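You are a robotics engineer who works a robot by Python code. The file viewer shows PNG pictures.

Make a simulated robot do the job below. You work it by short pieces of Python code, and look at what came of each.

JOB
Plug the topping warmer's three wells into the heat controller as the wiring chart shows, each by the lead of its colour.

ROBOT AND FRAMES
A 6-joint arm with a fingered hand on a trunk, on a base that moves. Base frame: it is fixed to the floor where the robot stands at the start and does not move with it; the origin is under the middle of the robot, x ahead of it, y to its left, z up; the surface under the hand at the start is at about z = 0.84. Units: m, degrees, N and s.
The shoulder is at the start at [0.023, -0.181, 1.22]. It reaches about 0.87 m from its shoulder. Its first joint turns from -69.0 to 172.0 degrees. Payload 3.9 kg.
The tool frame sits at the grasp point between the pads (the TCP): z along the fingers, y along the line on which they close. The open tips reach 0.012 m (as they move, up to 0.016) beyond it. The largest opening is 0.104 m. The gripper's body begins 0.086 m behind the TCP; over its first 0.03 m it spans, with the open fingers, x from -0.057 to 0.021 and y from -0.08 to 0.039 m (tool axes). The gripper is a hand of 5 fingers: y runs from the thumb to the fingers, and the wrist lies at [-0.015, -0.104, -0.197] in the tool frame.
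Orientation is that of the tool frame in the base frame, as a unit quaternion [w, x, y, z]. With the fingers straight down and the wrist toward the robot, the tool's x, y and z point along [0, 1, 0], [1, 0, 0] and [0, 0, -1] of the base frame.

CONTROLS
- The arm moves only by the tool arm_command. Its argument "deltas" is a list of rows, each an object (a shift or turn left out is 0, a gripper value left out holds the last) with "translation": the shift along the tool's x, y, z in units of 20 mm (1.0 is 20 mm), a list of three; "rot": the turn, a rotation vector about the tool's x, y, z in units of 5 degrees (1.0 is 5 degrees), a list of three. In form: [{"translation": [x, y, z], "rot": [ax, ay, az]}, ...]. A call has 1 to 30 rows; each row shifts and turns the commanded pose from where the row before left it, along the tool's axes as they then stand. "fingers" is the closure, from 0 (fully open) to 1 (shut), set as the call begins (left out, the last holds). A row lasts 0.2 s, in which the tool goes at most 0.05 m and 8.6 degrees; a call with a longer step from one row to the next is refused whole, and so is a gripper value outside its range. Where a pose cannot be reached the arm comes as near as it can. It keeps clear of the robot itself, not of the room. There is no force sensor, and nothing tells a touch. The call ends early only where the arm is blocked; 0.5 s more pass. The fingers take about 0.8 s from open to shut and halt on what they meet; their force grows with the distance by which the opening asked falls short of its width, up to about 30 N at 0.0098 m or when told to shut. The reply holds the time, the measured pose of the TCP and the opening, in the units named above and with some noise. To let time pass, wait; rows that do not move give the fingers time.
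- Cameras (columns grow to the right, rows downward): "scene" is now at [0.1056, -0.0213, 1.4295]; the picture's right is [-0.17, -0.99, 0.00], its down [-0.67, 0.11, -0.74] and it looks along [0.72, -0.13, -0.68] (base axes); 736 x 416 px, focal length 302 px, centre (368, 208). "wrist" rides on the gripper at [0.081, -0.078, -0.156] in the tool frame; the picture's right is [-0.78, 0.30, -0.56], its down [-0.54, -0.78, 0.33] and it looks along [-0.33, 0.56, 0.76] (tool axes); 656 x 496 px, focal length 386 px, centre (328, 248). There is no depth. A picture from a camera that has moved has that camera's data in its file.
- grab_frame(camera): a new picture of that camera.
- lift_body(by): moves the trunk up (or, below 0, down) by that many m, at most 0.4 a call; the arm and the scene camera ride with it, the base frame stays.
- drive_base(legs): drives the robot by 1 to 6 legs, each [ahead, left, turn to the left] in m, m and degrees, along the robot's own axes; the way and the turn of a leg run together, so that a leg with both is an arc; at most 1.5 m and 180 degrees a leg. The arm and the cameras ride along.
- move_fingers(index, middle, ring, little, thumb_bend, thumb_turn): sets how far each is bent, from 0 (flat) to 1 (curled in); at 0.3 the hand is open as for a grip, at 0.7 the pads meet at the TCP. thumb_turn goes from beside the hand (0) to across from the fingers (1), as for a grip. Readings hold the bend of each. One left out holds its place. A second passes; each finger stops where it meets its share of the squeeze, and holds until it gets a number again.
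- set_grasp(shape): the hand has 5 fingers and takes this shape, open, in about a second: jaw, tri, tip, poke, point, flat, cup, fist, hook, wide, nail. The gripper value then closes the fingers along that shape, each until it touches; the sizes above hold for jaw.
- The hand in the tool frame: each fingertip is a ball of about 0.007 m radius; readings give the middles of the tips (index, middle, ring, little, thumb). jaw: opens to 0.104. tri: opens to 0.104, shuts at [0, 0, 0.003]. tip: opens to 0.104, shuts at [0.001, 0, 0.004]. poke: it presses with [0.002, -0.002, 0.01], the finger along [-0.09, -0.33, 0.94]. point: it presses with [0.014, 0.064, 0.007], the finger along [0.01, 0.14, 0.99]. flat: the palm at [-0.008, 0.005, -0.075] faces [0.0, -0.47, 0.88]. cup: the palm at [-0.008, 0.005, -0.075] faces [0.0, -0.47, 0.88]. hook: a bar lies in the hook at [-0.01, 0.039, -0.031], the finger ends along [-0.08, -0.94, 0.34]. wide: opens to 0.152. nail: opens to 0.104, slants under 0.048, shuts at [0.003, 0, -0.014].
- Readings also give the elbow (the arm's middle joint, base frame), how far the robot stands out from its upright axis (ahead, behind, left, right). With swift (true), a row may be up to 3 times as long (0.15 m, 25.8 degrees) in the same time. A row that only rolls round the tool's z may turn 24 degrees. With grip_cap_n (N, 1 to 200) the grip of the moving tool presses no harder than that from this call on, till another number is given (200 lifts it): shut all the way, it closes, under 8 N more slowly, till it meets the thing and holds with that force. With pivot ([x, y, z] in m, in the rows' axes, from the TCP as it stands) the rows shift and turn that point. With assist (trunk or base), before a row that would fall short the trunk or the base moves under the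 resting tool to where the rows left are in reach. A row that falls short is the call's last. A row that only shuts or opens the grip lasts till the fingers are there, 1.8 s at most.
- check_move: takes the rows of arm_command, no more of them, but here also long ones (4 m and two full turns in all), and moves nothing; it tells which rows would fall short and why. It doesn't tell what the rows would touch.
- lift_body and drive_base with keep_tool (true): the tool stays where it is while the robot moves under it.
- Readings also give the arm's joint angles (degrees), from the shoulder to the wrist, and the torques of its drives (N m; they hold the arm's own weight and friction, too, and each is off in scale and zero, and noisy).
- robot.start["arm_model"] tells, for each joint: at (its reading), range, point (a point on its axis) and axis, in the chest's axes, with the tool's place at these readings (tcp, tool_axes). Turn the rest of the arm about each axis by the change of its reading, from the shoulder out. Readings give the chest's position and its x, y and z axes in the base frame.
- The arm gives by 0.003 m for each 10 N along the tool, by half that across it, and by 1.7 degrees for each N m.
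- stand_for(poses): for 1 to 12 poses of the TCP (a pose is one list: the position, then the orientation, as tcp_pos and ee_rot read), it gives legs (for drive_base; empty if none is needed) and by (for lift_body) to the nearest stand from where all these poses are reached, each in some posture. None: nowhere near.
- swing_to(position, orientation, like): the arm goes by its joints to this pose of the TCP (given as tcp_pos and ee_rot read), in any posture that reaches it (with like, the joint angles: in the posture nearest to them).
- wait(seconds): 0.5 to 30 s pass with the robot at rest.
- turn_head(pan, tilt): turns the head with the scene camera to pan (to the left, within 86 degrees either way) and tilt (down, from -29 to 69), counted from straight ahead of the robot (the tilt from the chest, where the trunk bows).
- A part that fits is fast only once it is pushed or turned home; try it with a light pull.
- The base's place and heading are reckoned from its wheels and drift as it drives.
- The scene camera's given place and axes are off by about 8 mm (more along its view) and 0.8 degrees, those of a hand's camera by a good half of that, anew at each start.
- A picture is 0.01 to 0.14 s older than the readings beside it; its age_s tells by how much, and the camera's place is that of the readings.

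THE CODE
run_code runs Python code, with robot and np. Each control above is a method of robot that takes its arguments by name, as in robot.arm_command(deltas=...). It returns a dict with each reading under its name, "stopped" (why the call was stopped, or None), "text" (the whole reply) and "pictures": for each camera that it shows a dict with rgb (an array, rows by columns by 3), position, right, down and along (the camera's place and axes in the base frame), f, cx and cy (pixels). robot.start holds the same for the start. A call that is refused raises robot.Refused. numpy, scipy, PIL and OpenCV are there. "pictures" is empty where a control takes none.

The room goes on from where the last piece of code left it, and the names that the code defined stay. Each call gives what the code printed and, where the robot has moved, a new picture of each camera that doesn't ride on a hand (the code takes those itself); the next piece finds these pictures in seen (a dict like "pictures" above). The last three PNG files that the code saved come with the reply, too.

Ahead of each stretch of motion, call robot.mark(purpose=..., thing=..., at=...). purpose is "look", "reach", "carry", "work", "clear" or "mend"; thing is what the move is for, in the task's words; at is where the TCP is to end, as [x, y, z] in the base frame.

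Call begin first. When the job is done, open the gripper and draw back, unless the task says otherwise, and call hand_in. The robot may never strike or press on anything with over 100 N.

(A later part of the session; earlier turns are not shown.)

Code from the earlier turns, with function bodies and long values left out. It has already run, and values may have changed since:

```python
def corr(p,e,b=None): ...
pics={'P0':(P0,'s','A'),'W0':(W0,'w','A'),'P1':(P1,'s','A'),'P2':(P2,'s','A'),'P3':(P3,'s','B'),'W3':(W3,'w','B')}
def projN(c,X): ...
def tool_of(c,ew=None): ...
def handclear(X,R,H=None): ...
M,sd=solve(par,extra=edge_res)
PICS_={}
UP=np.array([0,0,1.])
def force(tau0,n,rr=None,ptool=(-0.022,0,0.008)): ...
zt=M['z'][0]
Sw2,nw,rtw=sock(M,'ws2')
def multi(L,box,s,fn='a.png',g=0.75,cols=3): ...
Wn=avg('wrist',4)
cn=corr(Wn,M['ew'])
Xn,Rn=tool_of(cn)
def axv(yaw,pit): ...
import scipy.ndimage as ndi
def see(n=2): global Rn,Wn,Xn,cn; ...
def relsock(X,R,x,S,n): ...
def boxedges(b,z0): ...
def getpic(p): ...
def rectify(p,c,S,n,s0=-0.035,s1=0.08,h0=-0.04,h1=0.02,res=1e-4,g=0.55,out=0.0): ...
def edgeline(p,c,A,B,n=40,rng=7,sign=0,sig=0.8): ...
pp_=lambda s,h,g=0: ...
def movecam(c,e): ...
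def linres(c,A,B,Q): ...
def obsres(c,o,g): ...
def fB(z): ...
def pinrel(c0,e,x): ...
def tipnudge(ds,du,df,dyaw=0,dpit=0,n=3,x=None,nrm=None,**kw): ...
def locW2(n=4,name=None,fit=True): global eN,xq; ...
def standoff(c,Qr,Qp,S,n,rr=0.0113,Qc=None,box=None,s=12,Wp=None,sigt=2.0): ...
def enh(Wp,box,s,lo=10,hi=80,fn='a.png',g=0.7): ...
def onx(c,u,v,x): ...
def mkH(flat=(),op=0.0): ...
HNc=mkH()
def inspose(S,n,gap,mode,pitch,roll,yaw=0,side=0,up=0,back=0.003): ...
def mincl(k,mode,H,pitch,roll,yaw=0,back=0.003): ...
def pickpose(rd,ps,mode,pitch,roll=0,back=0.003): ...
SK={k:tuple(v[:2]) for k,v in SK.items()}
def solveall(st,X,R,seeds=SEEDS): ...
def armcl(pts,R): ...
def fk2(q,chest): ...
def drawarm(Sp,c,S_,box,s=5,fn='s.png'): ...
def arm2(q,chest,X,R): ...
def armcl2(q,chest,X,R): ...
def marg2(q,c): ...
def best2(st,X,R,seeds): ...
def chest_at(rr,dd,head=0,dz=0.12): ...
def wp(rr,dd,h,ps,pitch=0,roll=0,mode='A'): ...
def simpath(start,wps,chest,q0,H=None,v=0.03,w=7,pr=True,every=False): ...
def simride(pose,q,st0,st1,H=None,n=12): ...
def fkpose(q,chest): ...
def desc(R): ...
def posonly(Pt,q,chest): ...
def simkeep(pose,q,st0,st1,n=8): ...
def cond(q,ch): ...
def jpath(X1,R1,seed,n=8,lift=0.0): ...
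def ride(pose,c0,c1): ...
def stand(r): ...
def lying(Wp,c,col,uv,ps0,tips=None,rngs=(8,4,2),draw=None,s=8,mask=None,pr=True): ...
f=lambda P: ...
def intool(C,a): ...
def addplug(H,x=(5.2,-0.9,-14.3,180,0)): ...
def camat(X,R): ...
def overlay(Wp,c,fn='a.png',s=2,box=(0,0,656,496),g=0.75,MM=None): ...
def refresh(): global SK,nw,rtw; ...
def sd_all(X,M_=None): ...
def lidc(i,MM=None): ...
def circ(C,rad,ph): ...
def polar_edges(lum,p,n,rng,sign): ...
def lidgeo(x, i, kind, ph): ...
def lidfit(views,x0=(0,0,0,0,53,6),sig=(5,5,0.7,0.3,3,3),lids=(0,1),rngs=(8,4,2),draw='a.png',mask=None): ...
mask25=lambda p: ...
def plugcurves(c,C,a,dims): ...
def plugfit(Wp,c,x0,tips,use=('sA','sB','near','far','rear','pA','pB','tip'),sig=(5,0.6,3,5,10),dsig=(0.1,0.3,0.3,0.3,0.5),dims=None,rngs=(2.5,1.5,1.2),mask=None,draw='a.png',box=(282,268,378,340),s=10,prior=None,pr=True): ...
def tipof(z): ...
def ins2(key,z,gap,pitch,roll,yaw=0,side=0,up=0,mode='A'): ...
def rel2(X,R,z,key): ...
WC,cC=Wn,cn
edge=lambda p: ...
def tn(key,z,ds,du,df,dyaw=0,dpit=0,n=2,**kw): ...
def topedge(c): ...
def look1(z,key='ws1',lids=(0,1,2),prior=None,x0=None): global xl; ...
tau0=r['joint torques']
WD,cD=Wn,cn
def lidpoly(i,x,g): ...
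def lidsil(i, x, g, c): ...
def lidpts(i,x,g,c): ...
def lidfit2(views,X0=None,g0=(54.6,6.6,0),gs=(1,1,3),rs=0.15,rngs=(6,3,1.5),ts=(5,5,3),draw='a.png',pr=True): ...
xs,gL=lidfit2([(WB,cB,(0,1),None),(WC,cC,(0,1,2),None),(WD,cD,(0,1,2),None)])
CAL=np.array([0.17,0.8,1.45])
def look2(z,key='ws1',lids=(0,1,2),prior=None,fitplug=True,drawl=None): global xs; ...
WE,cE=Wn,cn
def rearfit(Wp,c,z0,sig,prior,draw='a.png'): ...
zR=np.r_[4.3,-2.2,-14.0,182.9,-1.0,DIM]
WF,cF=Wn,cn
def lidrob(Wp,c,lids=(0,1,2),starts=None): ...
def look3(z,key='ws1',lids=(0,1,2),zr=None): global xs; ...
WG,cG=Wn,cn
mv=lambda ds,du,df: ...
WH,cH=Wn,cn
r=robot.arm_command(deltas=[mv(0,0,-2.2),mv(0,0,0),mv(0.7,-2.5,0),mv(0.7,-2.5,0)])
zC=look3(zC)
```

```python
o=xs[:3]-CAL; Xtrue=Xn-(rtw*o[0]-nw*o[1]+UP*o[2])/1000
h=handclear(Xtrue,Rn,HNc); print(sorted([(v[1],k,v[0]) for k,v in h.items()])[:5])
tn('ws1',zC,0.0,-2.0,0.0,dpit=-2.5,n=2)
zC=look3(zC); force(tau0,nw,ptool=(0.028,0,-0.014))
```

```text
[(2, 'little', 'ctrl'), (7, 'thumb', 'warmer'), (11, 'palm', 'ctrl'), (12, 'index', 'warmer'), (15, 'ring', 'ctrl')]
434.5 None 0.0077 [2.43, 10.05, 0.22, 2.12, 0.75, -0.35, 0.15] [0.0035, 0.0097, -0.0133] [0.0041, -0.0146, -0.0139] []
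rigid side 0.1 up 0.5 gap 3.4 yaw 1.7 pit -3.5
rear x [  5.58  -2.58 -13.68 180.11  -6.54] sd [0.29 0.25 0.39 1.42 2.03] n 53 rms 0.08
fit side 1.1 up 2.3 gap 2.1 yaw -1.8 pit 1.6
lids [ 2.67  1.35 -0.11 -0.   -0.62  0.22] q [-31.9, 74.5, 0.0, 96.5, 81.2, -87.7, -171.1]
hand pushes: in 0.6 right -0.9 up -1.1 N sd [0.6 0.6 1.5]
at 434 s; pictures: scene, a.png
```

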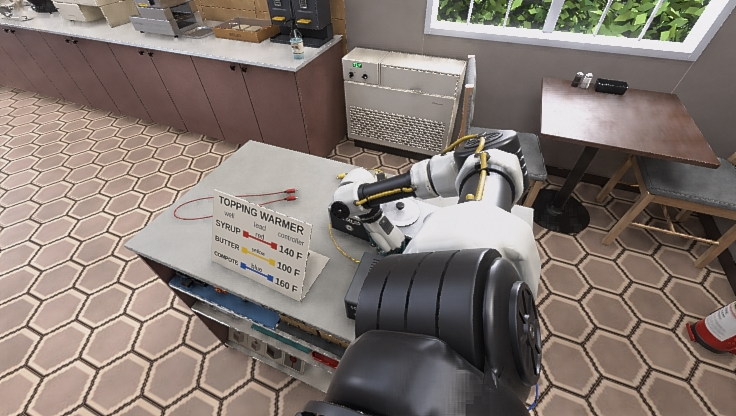

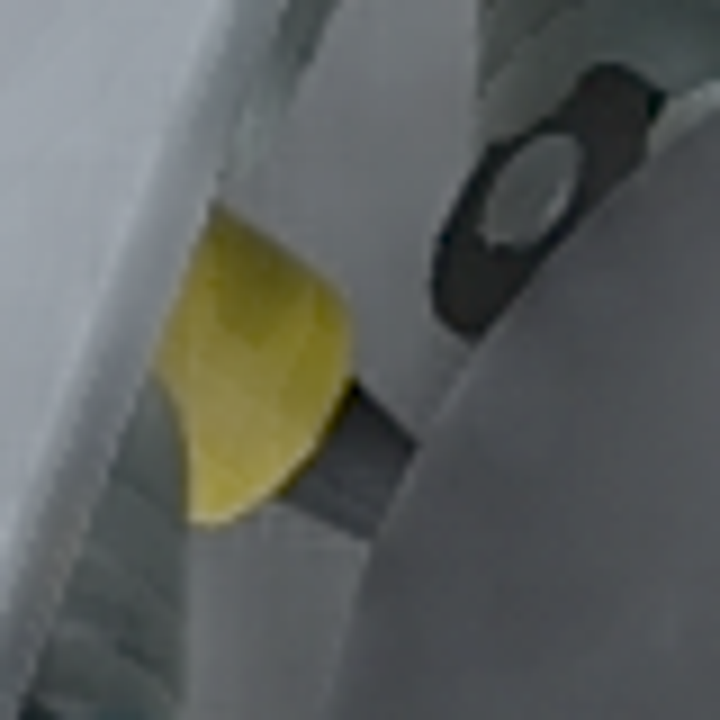

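```python
robot.mark(purpose='work',thing='yellow lead into BUTTER',at=[float(x) for x in Xn-nw*0.012-UP*0.002])
tn('ws1',zC,-1.5,-2.1,2.0,dpit=0.3,n=2)
zC=look3(zC); force(tau0,nw,ptool=(0.028,0,-0.014))
```

```text
435.4 None 0.0078 [3.32, 11.25, 0.25, 1.75, 0.59, -0.07, 0.18] [0.0035, 0.0097, -0.0133] [0.0038, -0.0138, -0.0142] []
rigid side -0.8 up -2.1 gap 2.5 yaw 1.6 pit -3.0
rear x [  5.31  -2.4  -13.81 181.79  -8.67] sd [0.28 0.22 0.3  1.61 2.35] n 48 rms 0.12
fit side -0.1 up 0.7 gap 1.5 yaw -0.6 pit 4.5
lids [ 2.11  0.36  0.85  0.05 -0.67  0.04] q [-30.2, 72.4, 0.0, 95.9, 78.9, -89.6, -171.1]
hand pushes: in 1.5 right -2.1 up -1.6 N sd [0.6 0.6 1.5]
at 435 s; pictures: scene, a.png
```

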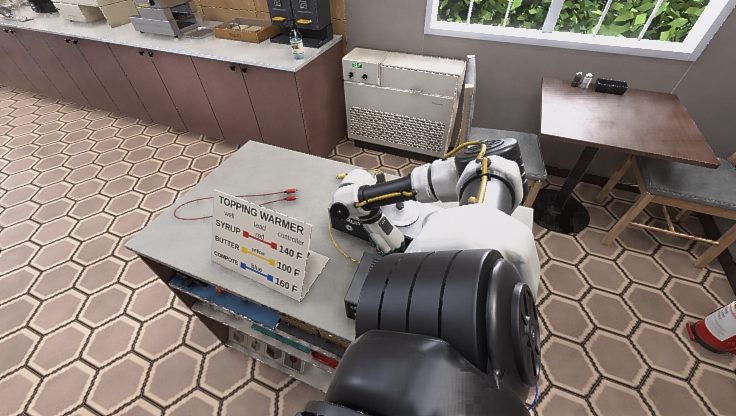

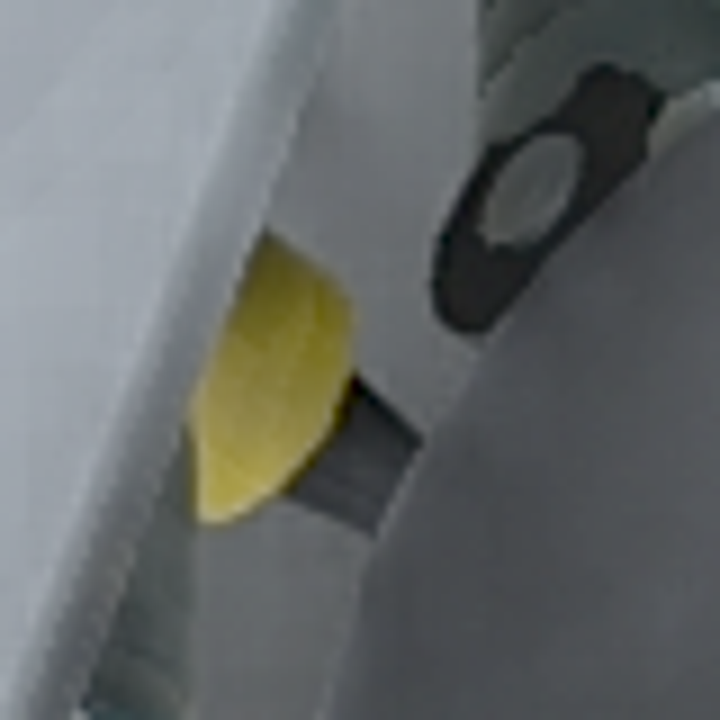

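```python
WI,cI=Wn,cn; tau1=r['joint torques']
tn('ws1',zC,0.2,-0.3,4.5,dpit=0.3,n=3)
zC=look3(zC); force(tau1,nw,ptool=(0.028,0,-0.014))
```

```text
436.4 None 0.0078 [2.82, 14.2, 0.16, 0.98, -0.72, -0.48, 0.06] [0.0035, 0.0097, -0.0133] [0.0038, -0.0138, -0.0142] []
rigid side -0.1 up -1.9 gap 0.5 yaw 1.2 pit -2.3
rear x [  5.17  -2.24 -13.87 181.9   -9.46] sd [0.28 0.2  0.28 1.66 2.4 ] n 45 rms 0.11
fit side 0.8 up 1.3 gap -0.2 yaw -1.0 pit 5.9
lids [ 1.93 -0.5   1.42 -0.03 -0.37  0.07] q [-30.7, 72.7, 0.0, 95.9, 78.6, -88.8, -170.5]
hand pushes: in 3.6 right -1.4 up 4.6 N sd [0.7 0.6 1.5]
at 436 s; pictures: scene, a.png
```

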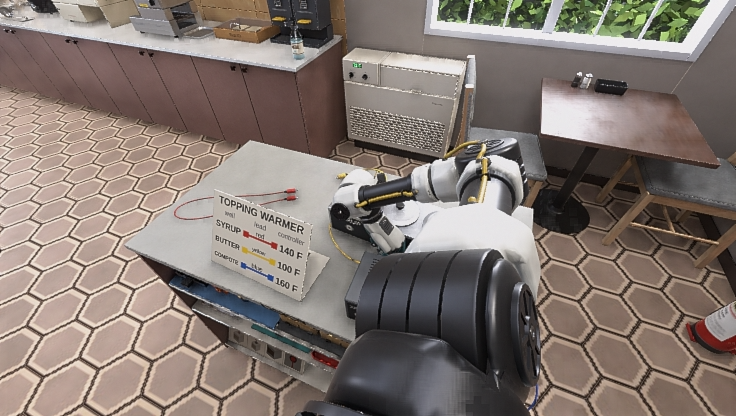

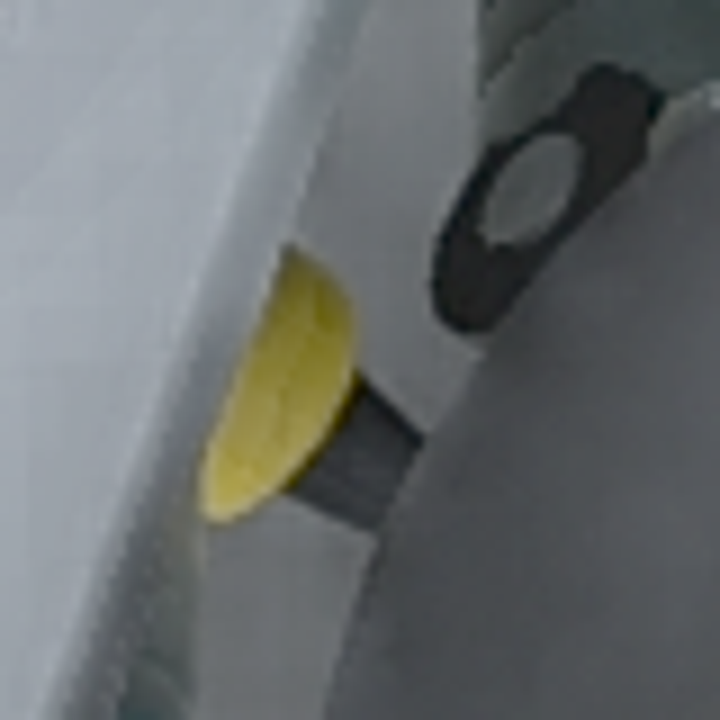

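```python
multi([Wn],(260,140,560,470),4,'a.png',g=0.55)
o=xs[:3]-CAL; Xtrue=Xn-(rtw*o[0]-nw*o[1]+UP*o[2])/1000
h=handclear(Xtrue,Rn,HNc); print(sorted([(v[1],k,v[0]) for k,v in h.items()])[:5])
```

```text
[(4, 'little', 'ctrl'), (4, 'thumb', 'warmer'), (7, 'palm', 'ctrl'), (10, 'index', 'warmer'), (17, 'ring', 'ctrl')]
at 436 s; pictures: a.png
```

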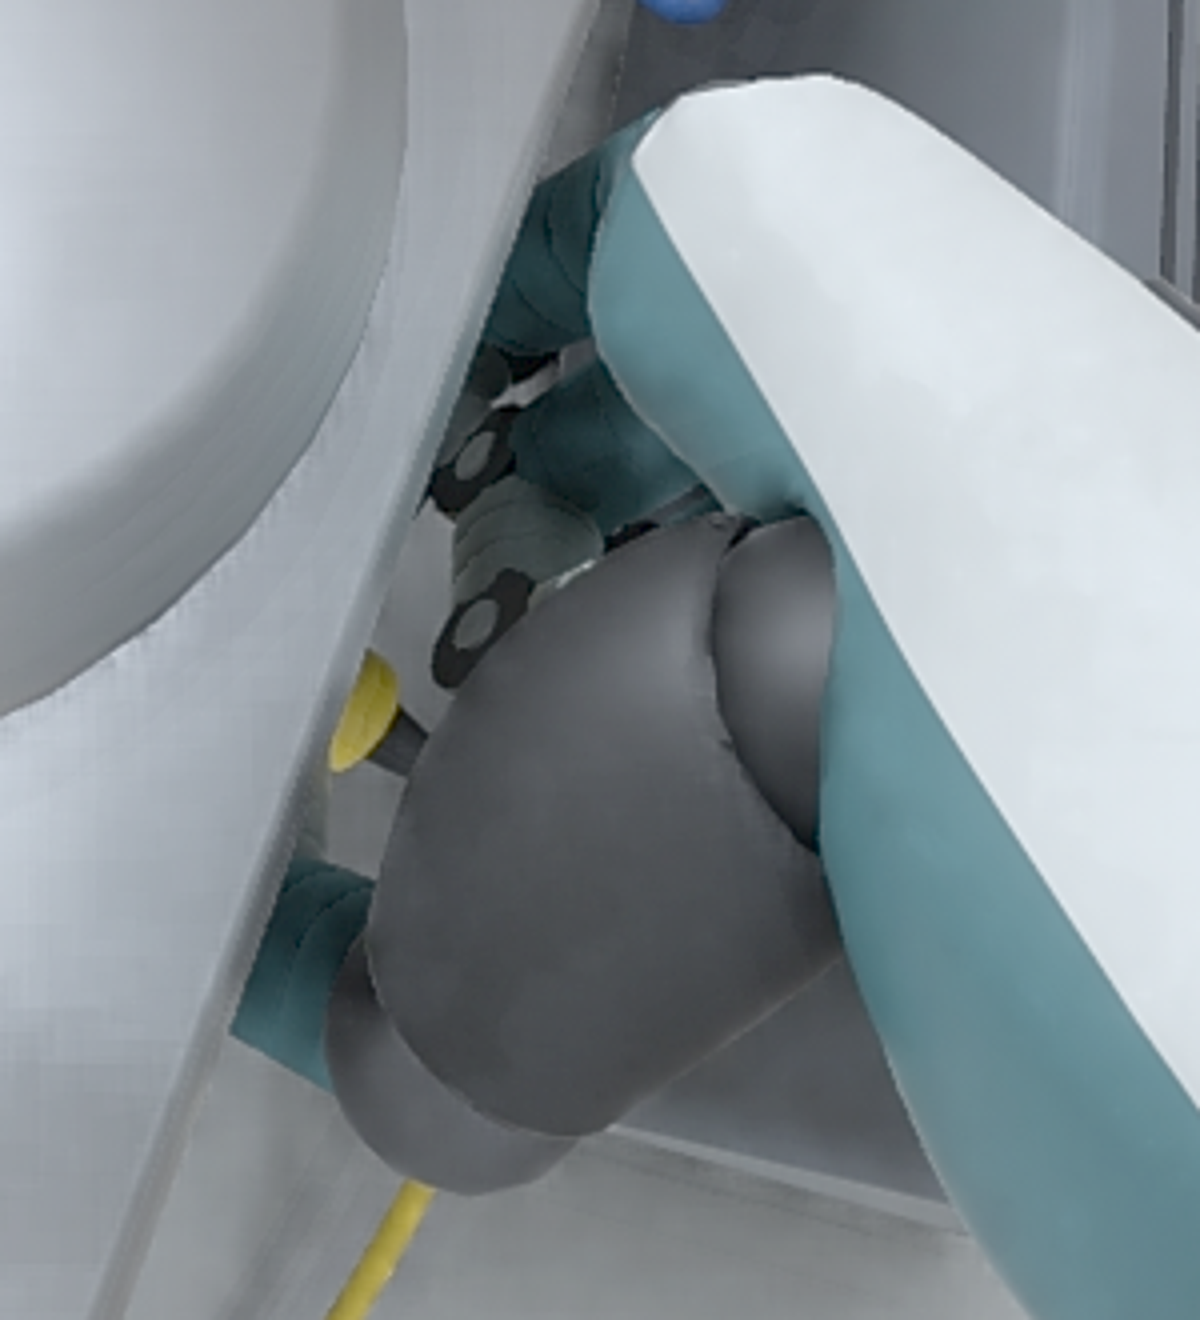

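```python
WJ,cJ=Wn,cn
tn('ws1',zC,-0.2,-0.4,3.5,n=3)
zC=look3(zC); force(tau1,nw,ptool=(0.028,0,-0.014))
```

```text
437.3 None 0.008 [3.32, 15.4, 0.21, -0.75, -2.17, -0.6, 0.1] [0.0035, 0.0097, -0.0133] [0.0033, -0.0141, -0.0151] []
rigid side -0.2 up -2.4 gap -0.5 yaw 1.3 pit -2.3
rear x [  4.42  -2.19 -13.89 180.57  -6.38] sd [0.22 0.19 0.28 1.51 1.87] n 40 rms 0.09
fit side 1.1 up -0.4 gap -0.6 yaw -1.8 pit 2.7
lids [ 2.    1.51 -0.41 -0.07 -0.5   0.13] q [-29.9, 71.9, 0.0, 95.1, 78.0, -89.4, -171.3]
hand pushes: in 9.5 right -2.4 up 5.1 N sd [0.7 0.6 1.5]
at 437 s; pictures: scene, a.png
```

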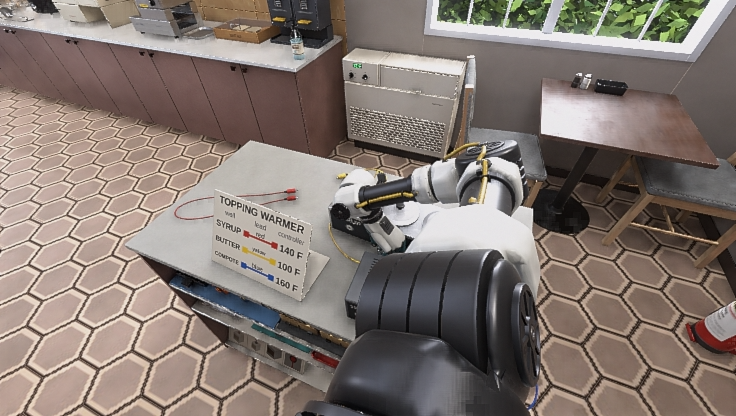

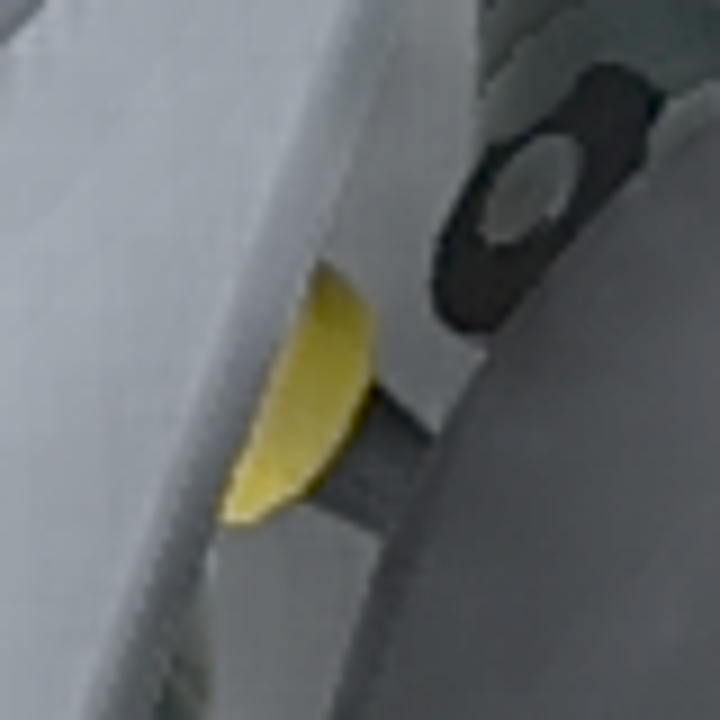

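```python
WK,cK=Wn,cn; rK=r
for k,p in PICS_.items():
    desc=[]
    for x in p:
        if isinstance(x,dict) and 'rgb' in x: desc.append('pic')
        elif isinstance(x,dict) and 'joint torques' in x: desc.append((x['time_s'],x['joint torques'],x['fingertips'][0],x['fingertips'][4],x['opening']))
        elif isinstance(x,dict): desc.append(list(x.keys())[:4])
        else: desc.append(np.round(x,3).tolist() if np.size(x)<10 else type(x))
    print(k,desc)
```

```text
Traceback (most recent call last):
  File "code309", line 8, in <module>
    else: desc.append(np.round(x,3).tolist() if np.size(x)<10 else type(x))
                      ~~~~~~~~^^^^^
numpy._core._exceptions._UFuncNoLoopError: ufunc 'multiply' did not contain a loop with signature matching types (dtype('<U1'), dtype('float64')) -> None
at 437 s; pictures: none, as the robot has not moved
```

```python
for k,p in PICS_.items():
    desc=[]
    for x in (p if isinstance(p,(tuple,list)) else [p]):
        if isinstance(x,dict) and 'rgb' in x: desc.append('pic')
        elif isinstance(x,dict) and 'joint torques' in x: desc.append((x['time_s'],x['joint torques'],x['fingertips'][0],x['fingertips'][4],x['opening']))
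        elif isinstance(x,dict): desc.append(list(x.keys())[:4])
        else: desc.append(str(x)[:60])
    print(k,desc)
```

```text
S1 ['pic', 'w', 'C']
S2 ['pic', 'w', 'C']
S3 ['pic', 'w', 'C']
S4 ['pic', 'w', 'C']
S5 ['pic', 'w', 'C']
S6 ['pic', 'w', 'C']
S7 ['pic', 'w', 'C']
S8 ['pic', 'w', 'C']
S9 ['pic', 'w', 'C']
S10 ['pic', 'w', 'C']
S11 ['pic', 'w', 'C']
S12 ['pic', 'w', 'C']
S13 ['pic', 'w', 'C']
S14 ['pic', 'w', 'none']
S15 ['pic', 'w', 'none']
S16 ['pic', 'w', 'none']
S17 ['pic', 'w', 'none']
S18 ['pic', 'w', 'none']
S19 ['pic', 'w', 'none']
S20 ['pic', 'w', 'none']
S21 ['pic', 'w', 'none']
S22 ['pic', 'w', 'none']
S23 ['pic', 'w', 'none']
S24 ['pic', 'w', 'none']
S25 ['pic', 'w', 'none']
S26 ['pic', 'w', 'none']
S27 ['pic', 'w', 'none']
S28 ['pic', 'w', 'none']
S29 ['pic', 'w', 'none']
N1 ['pic']
N2 ['pic']
N3 ['pic']
N4 ['pic']
N5 ['pic']
N6 ['pic']
N7 ['pic']
N8 ['pic']
N9 ['pic']
N10 ['pic']
at 437 s; pictures: none, as the robot has not moved
```

```python
L=[getpic(PICS_['S%d'%i]) for i in range(1,13)]
multi(L,(280,255,400,365),4,'a.png',g=0.55,cols=4)
prev=None
for i,p in enumerate(L):
    c=corr(p,M['ew']); X,R=tool_of(c); S,n=SK['cs3']; print(i+1,((X-S)@n*1000).round(1),((X-S)@np.cross(-n,UP)*1000).round(1),((X-S)[2]*1000).round(1))
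L2=[getpic(PICS_['N%d'%i]) for i in range(1,11)]
multi(L2,(280,255,400,365),4,'b.png',g=0.45,cols=4)
for i,p in enumerate(L2):
    c=corr(p,M['ew']); X,R=tool_of(c); S,n=SK['ws2']; print(i+1,((X-S)@n*1000).round(1),((X-S)@np.cross(-n,UP)*1000).round(1),((X-S)[2]*1000).round(1))
```

```text
1 28.6 3.5 2.4
2 22.4 5.7 3.3
3 17.8 5.1 3.1
4 17.6 5.1 3.0
5 15.0 6.2 5.1
6 17.5 7.3 3.6
7 18.2 4.5 3.9
8 25.7 1.4 8.0
9 25.5 4.9 5.7
10 24.7 0.8 2.8
11 23.6 2.5 2.8
12 22.2 2.3 43.1
1 27.3 0.4 -11.3
2 25.4 2.1 -7.9
3 22.2 1.9 -9.2
4 20.3 -0.3 -9.2
5 17.1 -1.9 -8.2
6 12.0 -2.1 -6.3
7 8.5 -0.4 -8.4
8 11.3 -0.0 -9.4
9 13.2 0.4 -10.0
10 23.1 42.1 129.1
at 437 s; pictures: a.png, b.png
```

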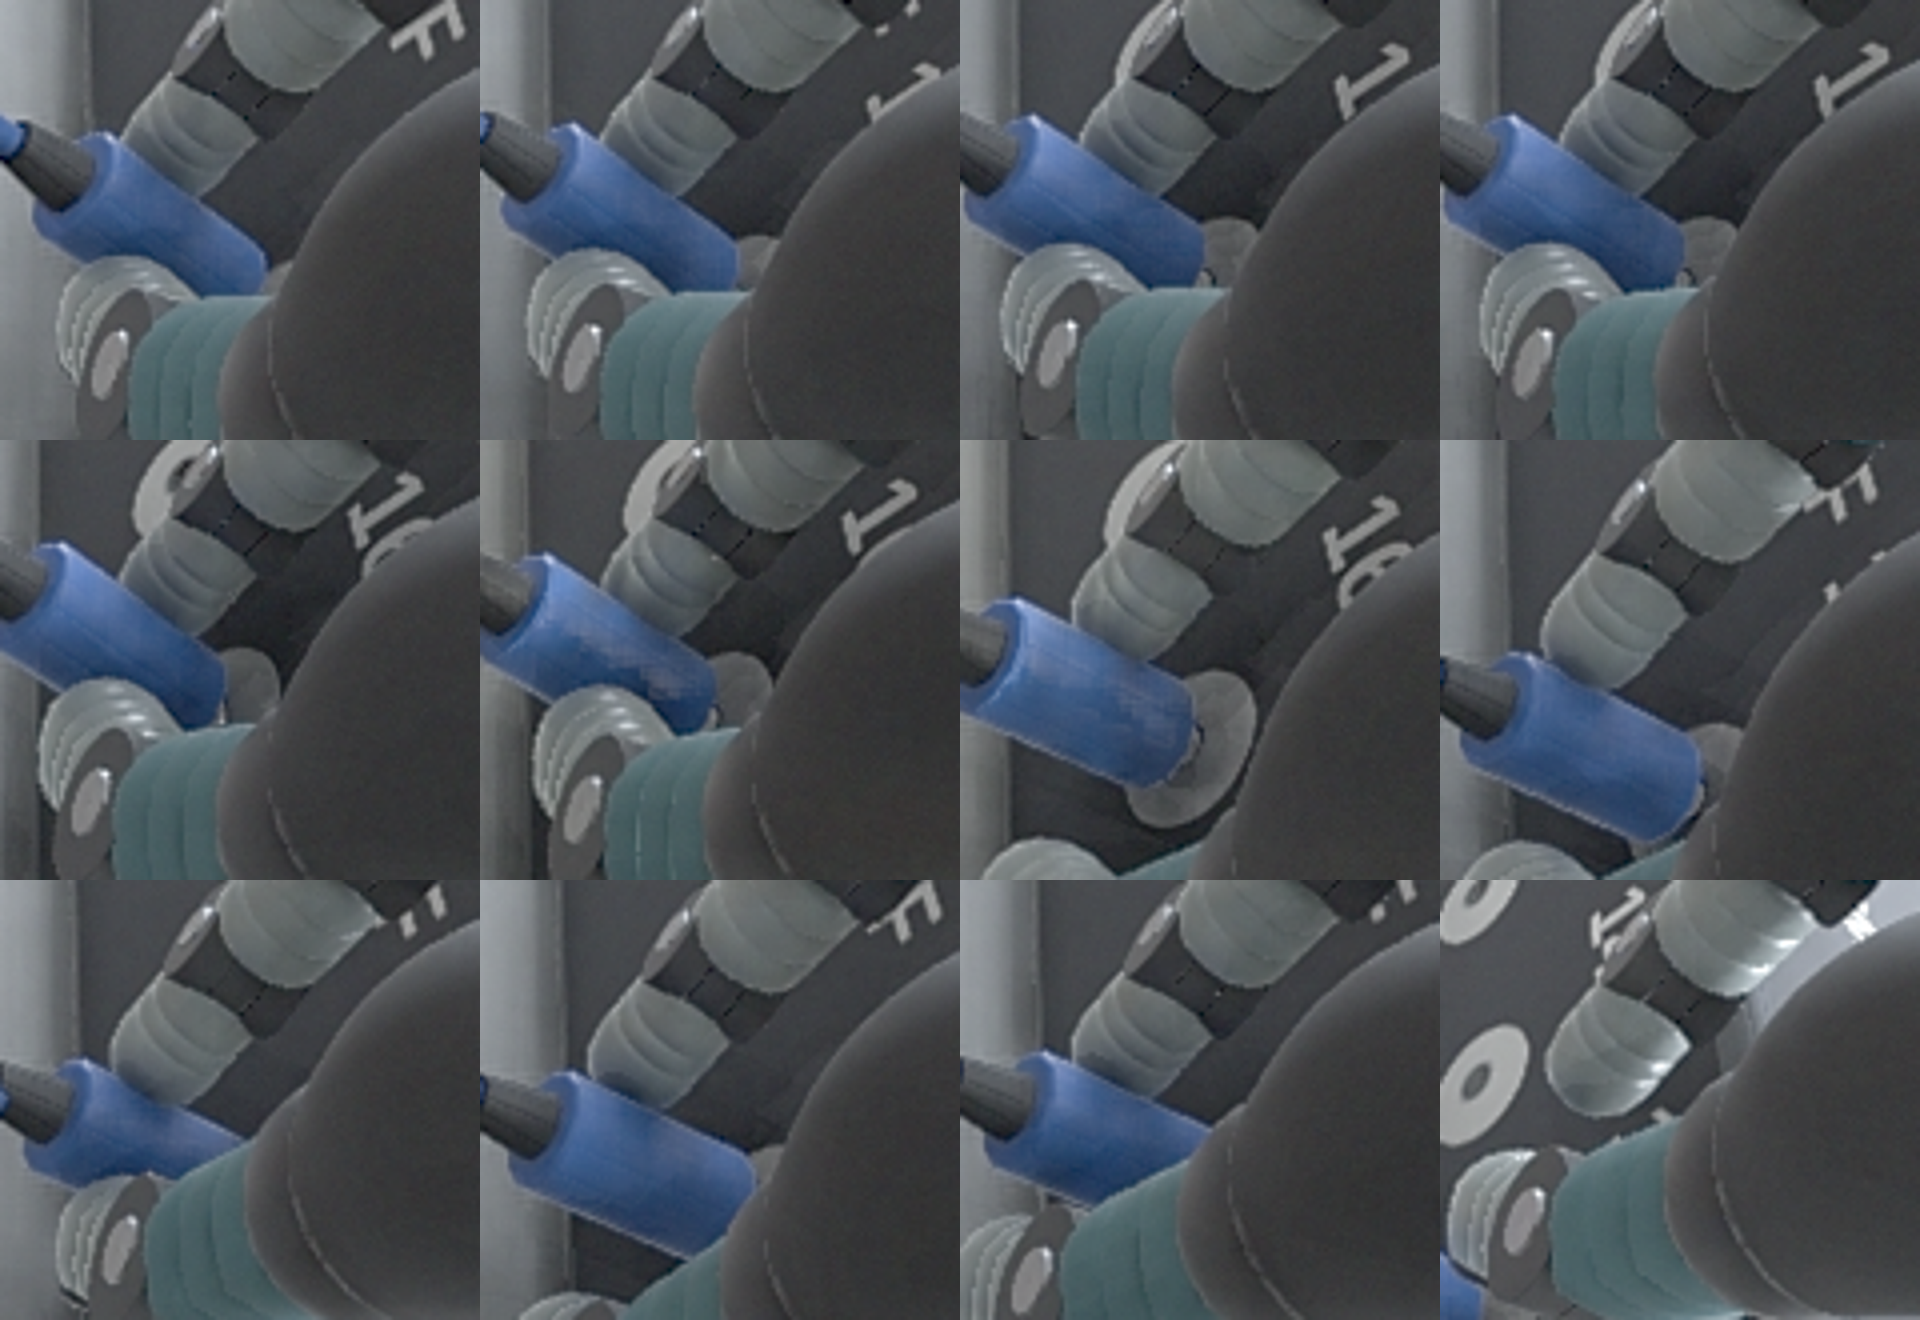

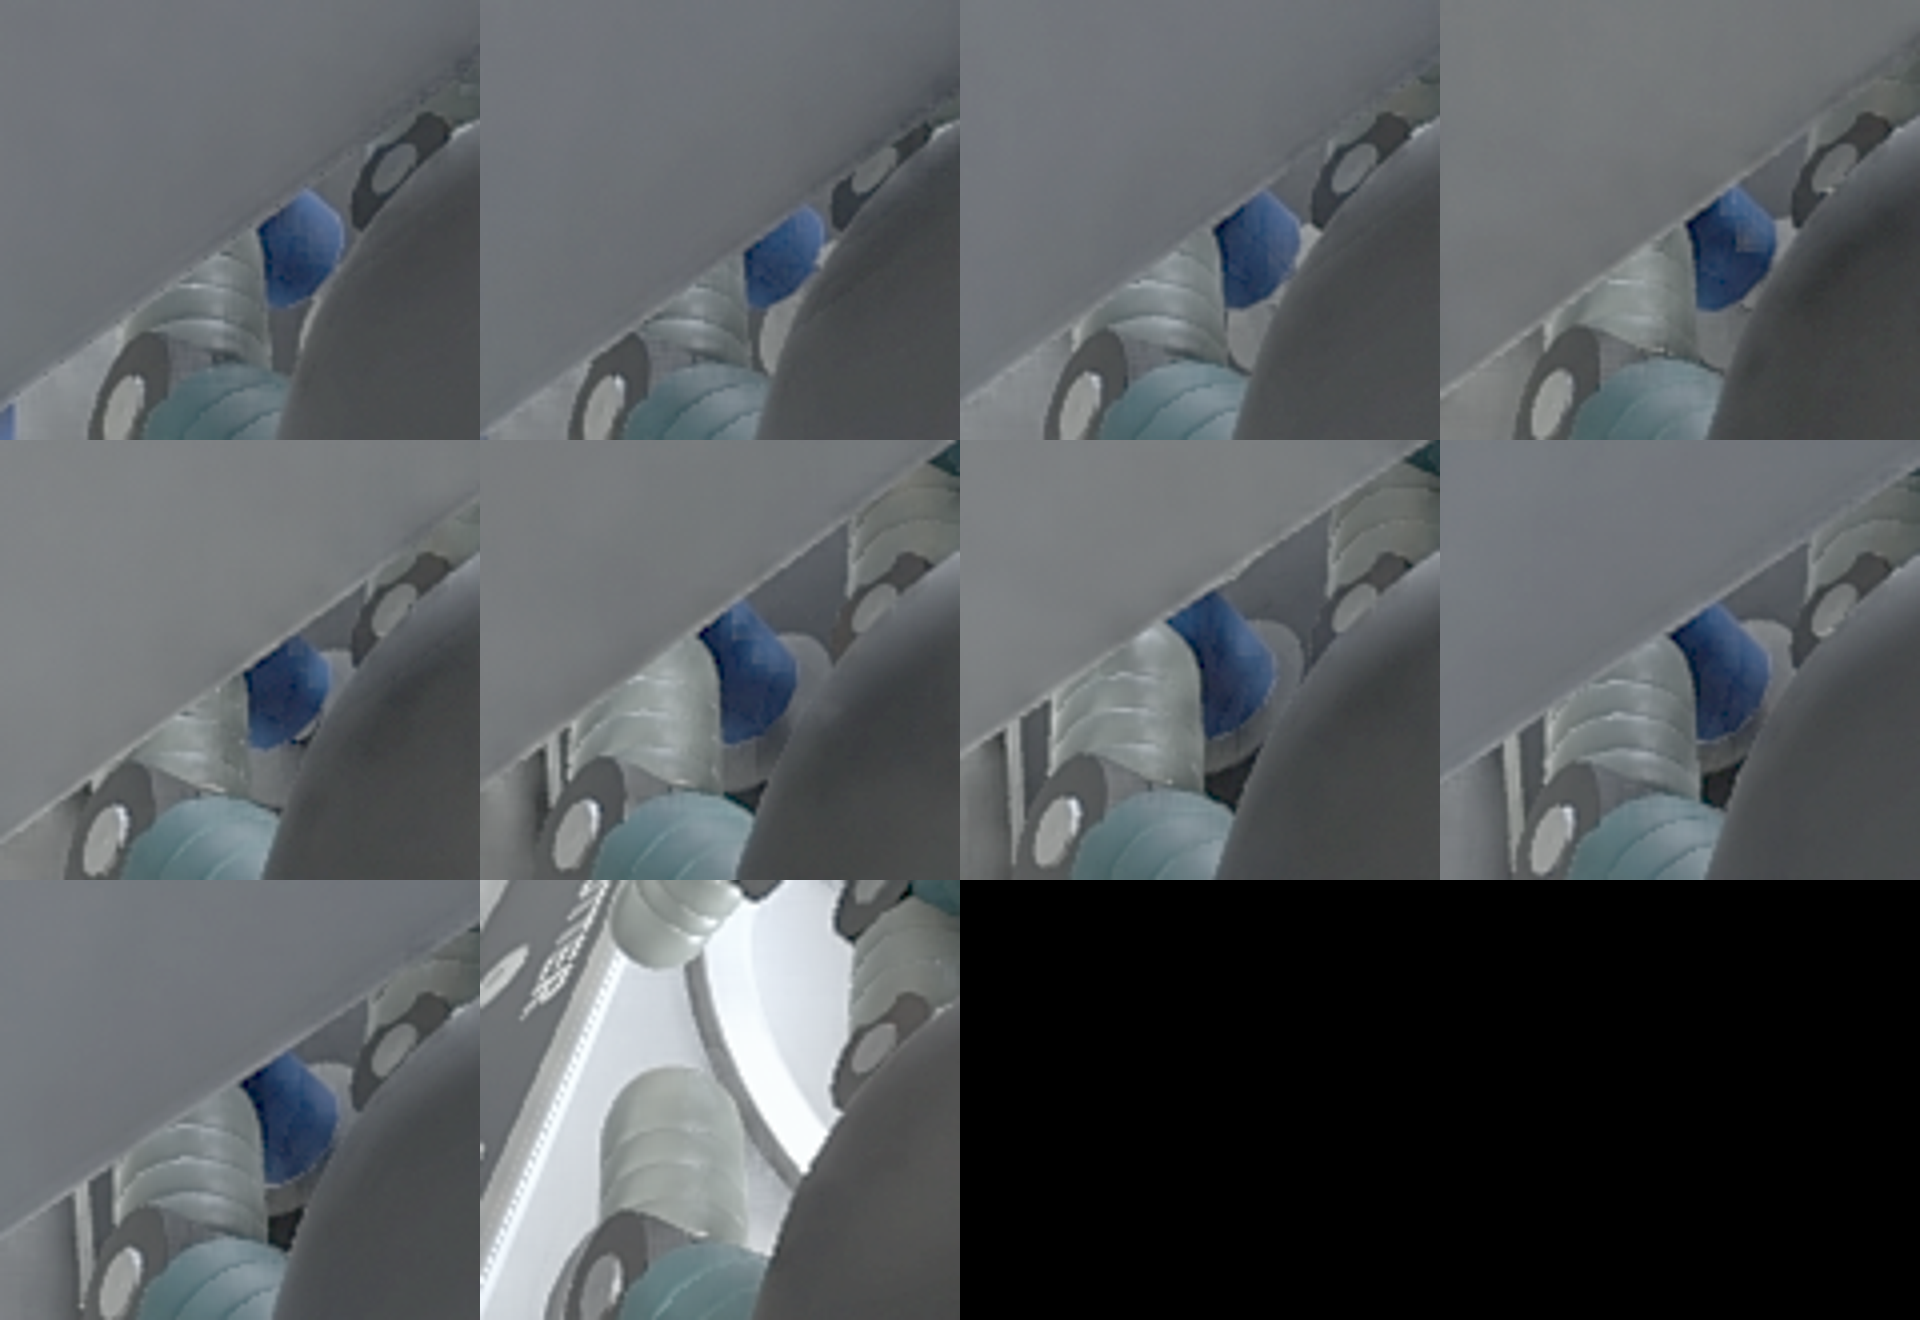

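```python
r=robot.arm_command(deltas=[{}],fingers=1.0,grip_cap_n=16); print(r['time_s'],r['opening'],r['fingertips'][0],r['fingertips'][4])
tn('ws1',zC,-0.2,0.3,2.5,n=3)
zC=look3(zC); force(tau1,nw,ptool=(0.028,0,-0.014)); WL,cL=Wn,cn
```

```text
438.0 0.0077 [0.0022, 0.0103, -0.013] [0.003, -0.0133, -0.0157]
438.6 None 0.0077 [2.78, 16.17, 0.2, -1.57, -2.8, -0.8, 0.18] [0.0022, 0.0103, -0.013] [0.003, -0.0133, -0.0157] []
rigid side -0.2 up -2.6 gap -1.3 yaw 1.3 pit -2.2
rear x [  3.5   -1.86 -14.04 182.55  -4.93] sd [0.26 0.27 0.33 2.1  2.03] n 37 rms 0.08
fit side 0.5 up -1.0 gap -0.5 yaw 0.4 pit 1.6
lids [ 1.09  1.94 -0.06  0.01 -0.35  0.15] q [-30.0, 72.1, 0.0, 94.9, 78.1, -89.2, -171.6]
hand pushes: in 12.2 right -2.2 up 5.8 N sd [0.7 0.6 1.5]
at 439 s; pictures: scene, a.png
```

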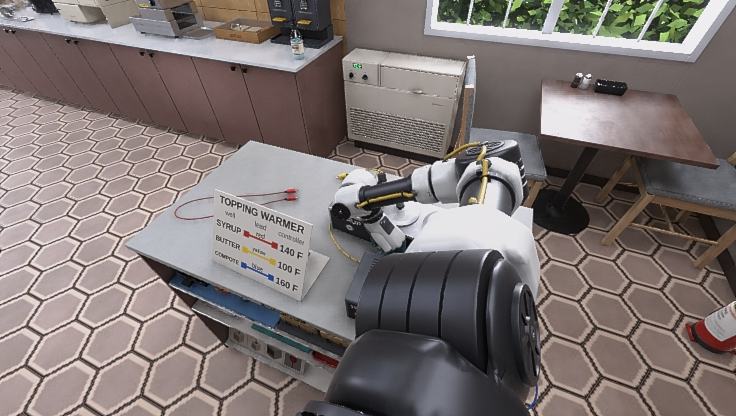

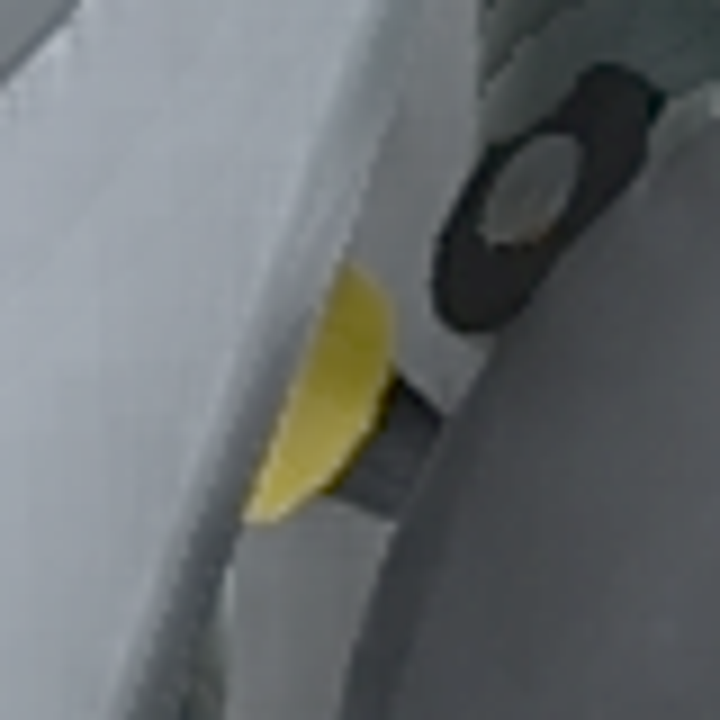

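```python
multi([getpic(PICS_['S%d'%i]) for i in (2,3,5,7)],(280,270,370,350),9,'a.png',g=0.5,cols=2)
```

```text
at 439 s; pictures: a.png
```

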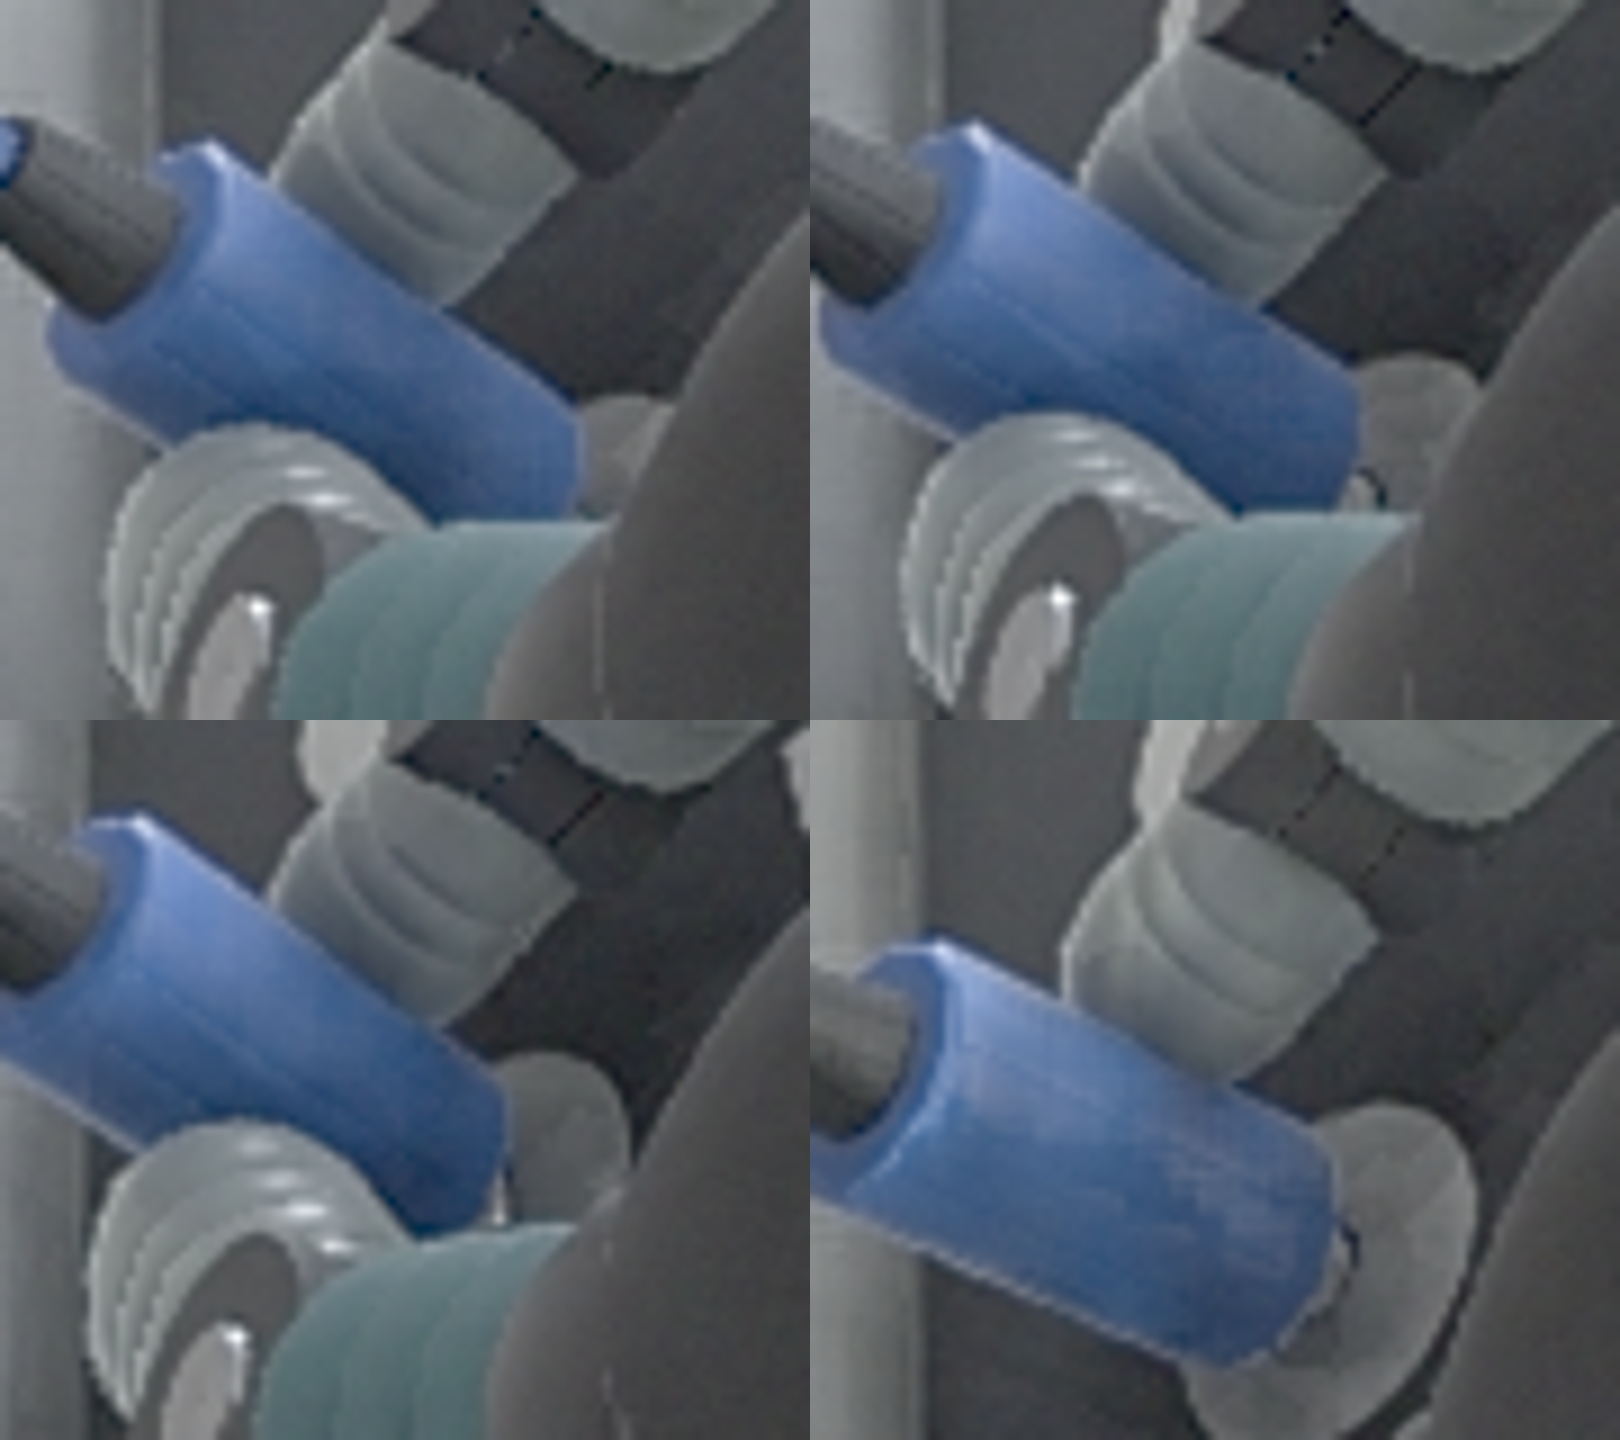

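```python
tm=np.array([0.003,-0.0015,-0.014])
for k in ['N4','N5','N6','N7','N8','N9']:
    c=corr(getpic(PICS_[k]),M['ew']); X,R=tool_of(c); P=X+R@tm; print(k,'tips mid z-zt %.1f'%((P[2]-zt)*1000),'tool z',R[:,2].round(2))
for k,c in (('WC',cC),('WD',cD),('WE',cE),('WF',cF),('WG',cG),('WH',cH),('WI',cI),('WJ',cJ),('WK',cK),('WL',cL)):
    X,R=tool_of(c); P=X+R@tm; print(k,'tips mid z-zt %.1f'%((P[2]-zt)*1000), 'dist to panel %.1f'%((P-SK['ws1'][0])@nw*1000))
# ring heights straight from readings in the N pictures
for k in ['S25','S24','S23','S22','N10']:
    p=getpic(PICS_[k]); pics['Q']=(p,'w','none')
    try:
        c0=corr(p,M['ew']); u=projN(c0,np.array([SK[s][0] for s in('ws0','ws1','ws2')])); print(k,u.round().tolist())
    finally: pics.pop('Q')
```

```text
N4 tips mid z-zt 39.0 tool z [-0.34 -0.46 -0.82]
N5 tips mid z-zt 40.1 tool z [-0.35 -0.45 -0.82]
N6 tips mid z-zt 41.9 tool z [-0.36 -0.45 -0.82]
N7 tips mid z-zt 39.5 tool z [-0.4  -0.43 -0.81]
N8 tips mid z-zt 38.6 tool z [-0.4  -0.43 -0.81]
N9 tips mid z-zt 38.0 tool z [-0.39 -0.43 -0.81]
WC tips mid z-zt 40.0 dist to panel 25.7
WD tips mid z-zt 37.8 dist to panel 23.2
WE tips mid z-zt 35.8 dist to panel 22.2
WF tips mid z-zt 36.2 dist to panel 22.7
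WG tips mid z-zt 41.2 dist to panel 23.0
WH tips mid z-zt 41.7 dist to panel 24.9
WI tips mid z-zt 36.6 dist to panel 27.9
WJ tips mid z-zt 37.0 dist to panel 26.9
WK tips mid z-zt 34.7 dist to panel 23.8
WL tips mid z-zt 34.8 dist to panel 22.6
S25 [[292.0, 215.0], [285.0, 282.0], [272.0, 407.0]]
S24 [[337.0, 163.0], [343.0, 211.0], [354.0, 303.0]]
S23 [[339.0, 158.0], [345.0, 201.0], [355.0, 280.0]]
S22 [[328.0, 141.0], [332.0, 176.0], [339.0, 233.0]]
N10 [[316.0, 225.0], [287.0, 279.0], [238.0, 372.0]]
at 439 s; pictures: none, as the robot has not moved
```

```python
robot.mark(purpose='mend',thing='yellow lead into BUTTER (pin stood below the hole)',at=[float(x) for x in Xn+nw*0.003+UP*0.004])
r=robot.arm_command(deltas=[mv(0,0,-4),mv(0,0,-4),mv(0,0,-3.5),mv(0,0,0),mv(-0.8,2.5,0),mv(-0.8,2.5,0)],fingers=1.0,grip_cap_n=13); print(r['time_s'],r['joint torques'],r['fingertips'])
zC=look3(zC); force(tau1,nw,ptool=(0.028,0,-0.014)); WM,cM=Wn,cn
```

```text
440.1 [3.1, 12.62, 0.29, 2.1, 0.62, -0.32, 0.12] [[0.0033, 0.0101, -0.0146], [-0.0092, -0.0019, -0.0575], [-0.025, -0.0038, -0.0648], [-0.0371, -0.0054, -0.0709], [0.0041, -0.0145, -0.0145]]
rigid side -2.3 up 1.5 gap 2.6 yaw 1.7 pit -2.6
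rear x [  5.01  -2.25 -13.79 178.27  -2.91] sd [0.2  0.17 0.28 1.13 1.61] n 61 rms 0.09
fit side -0.3 up 1.8 gap 1.9 yaw -3.1 pit -1.4
lids [ 0.32  0.91 -0.42 -0.03 -0.46  0.25] q [-31.9, 74.7, 0.0, 97.0, 80.4, -87.5, -169.9]
hand pushes: in -1.0 right 0.0 up 2.9 N sd [0.7 0.6 1.5]
at 440 s; pictures: scene, a.png
```

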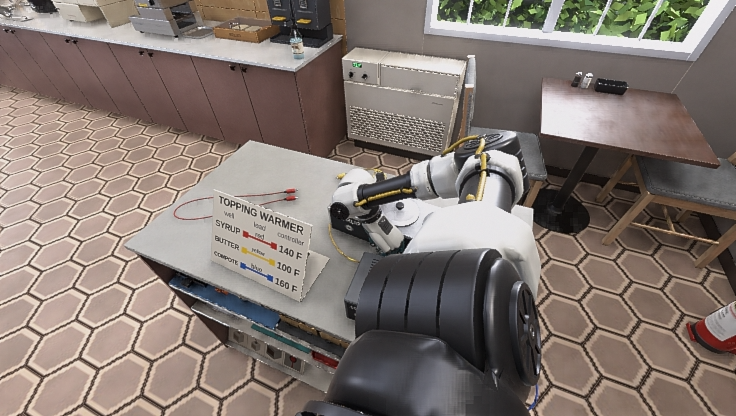

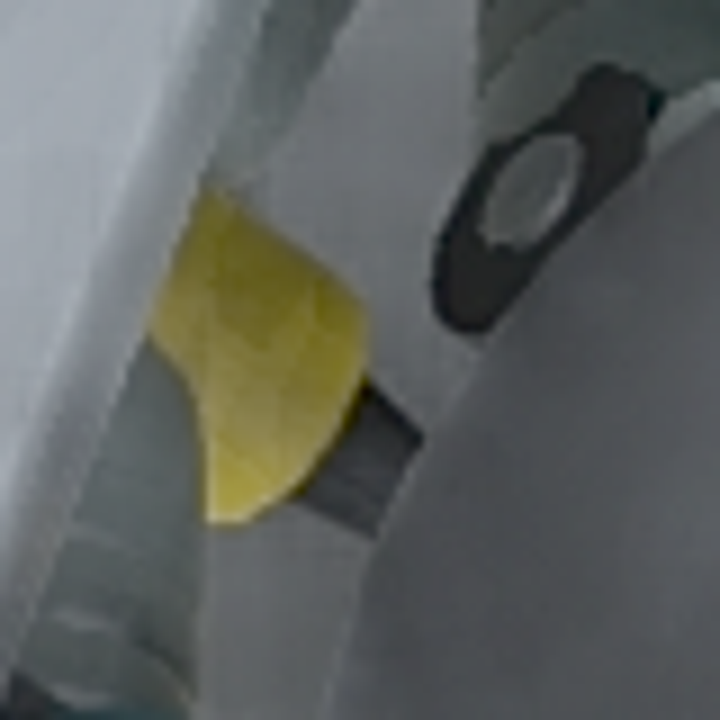

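```python
robot.mark(purpose='work',thing='yellow lead into BUTTER',at=[float(x) for x in Xn-nw*0.012+UP*0.002])
tn('ws1',zC,-0.7,2.0,2.5,dpit=1.0,n=2)
zC=look3(zC); force(tau1,nw,ptool=(0.028,0,-0.014))
```

```text
440.9 None 0.0076 [2.66, 12.57, 0.17, 1.45, -0.17, -0.53, 0.05] [0.0033, 0.0101, -0.0146] [0.0041, -0.0145, -0.0145] []
rigid side -2.8 up 4.8 gap 2.0 yaw 1.6 pit -1.4
rear x [  4.98  -2.27 -13.79 178.68  -3.58] sd [0.21 0.17 0.28 1.13 1.61] n 66 rms 0.11
fit side -1.0 up 5.4 gap 1.4 yaw -3.0 pit 0.5
lids [ 1.22  1.77 -0.39  0.05 -0.17  0.16] q [-31.9, 74.7, 0.0, 97.4, 79.7, -87.9, -169.0]
hand pushes: in 1.8 right -0.4 up 3.5 N sd [0.7 0.6 1.5]
at 441 s; pictures: scene, a.png
```

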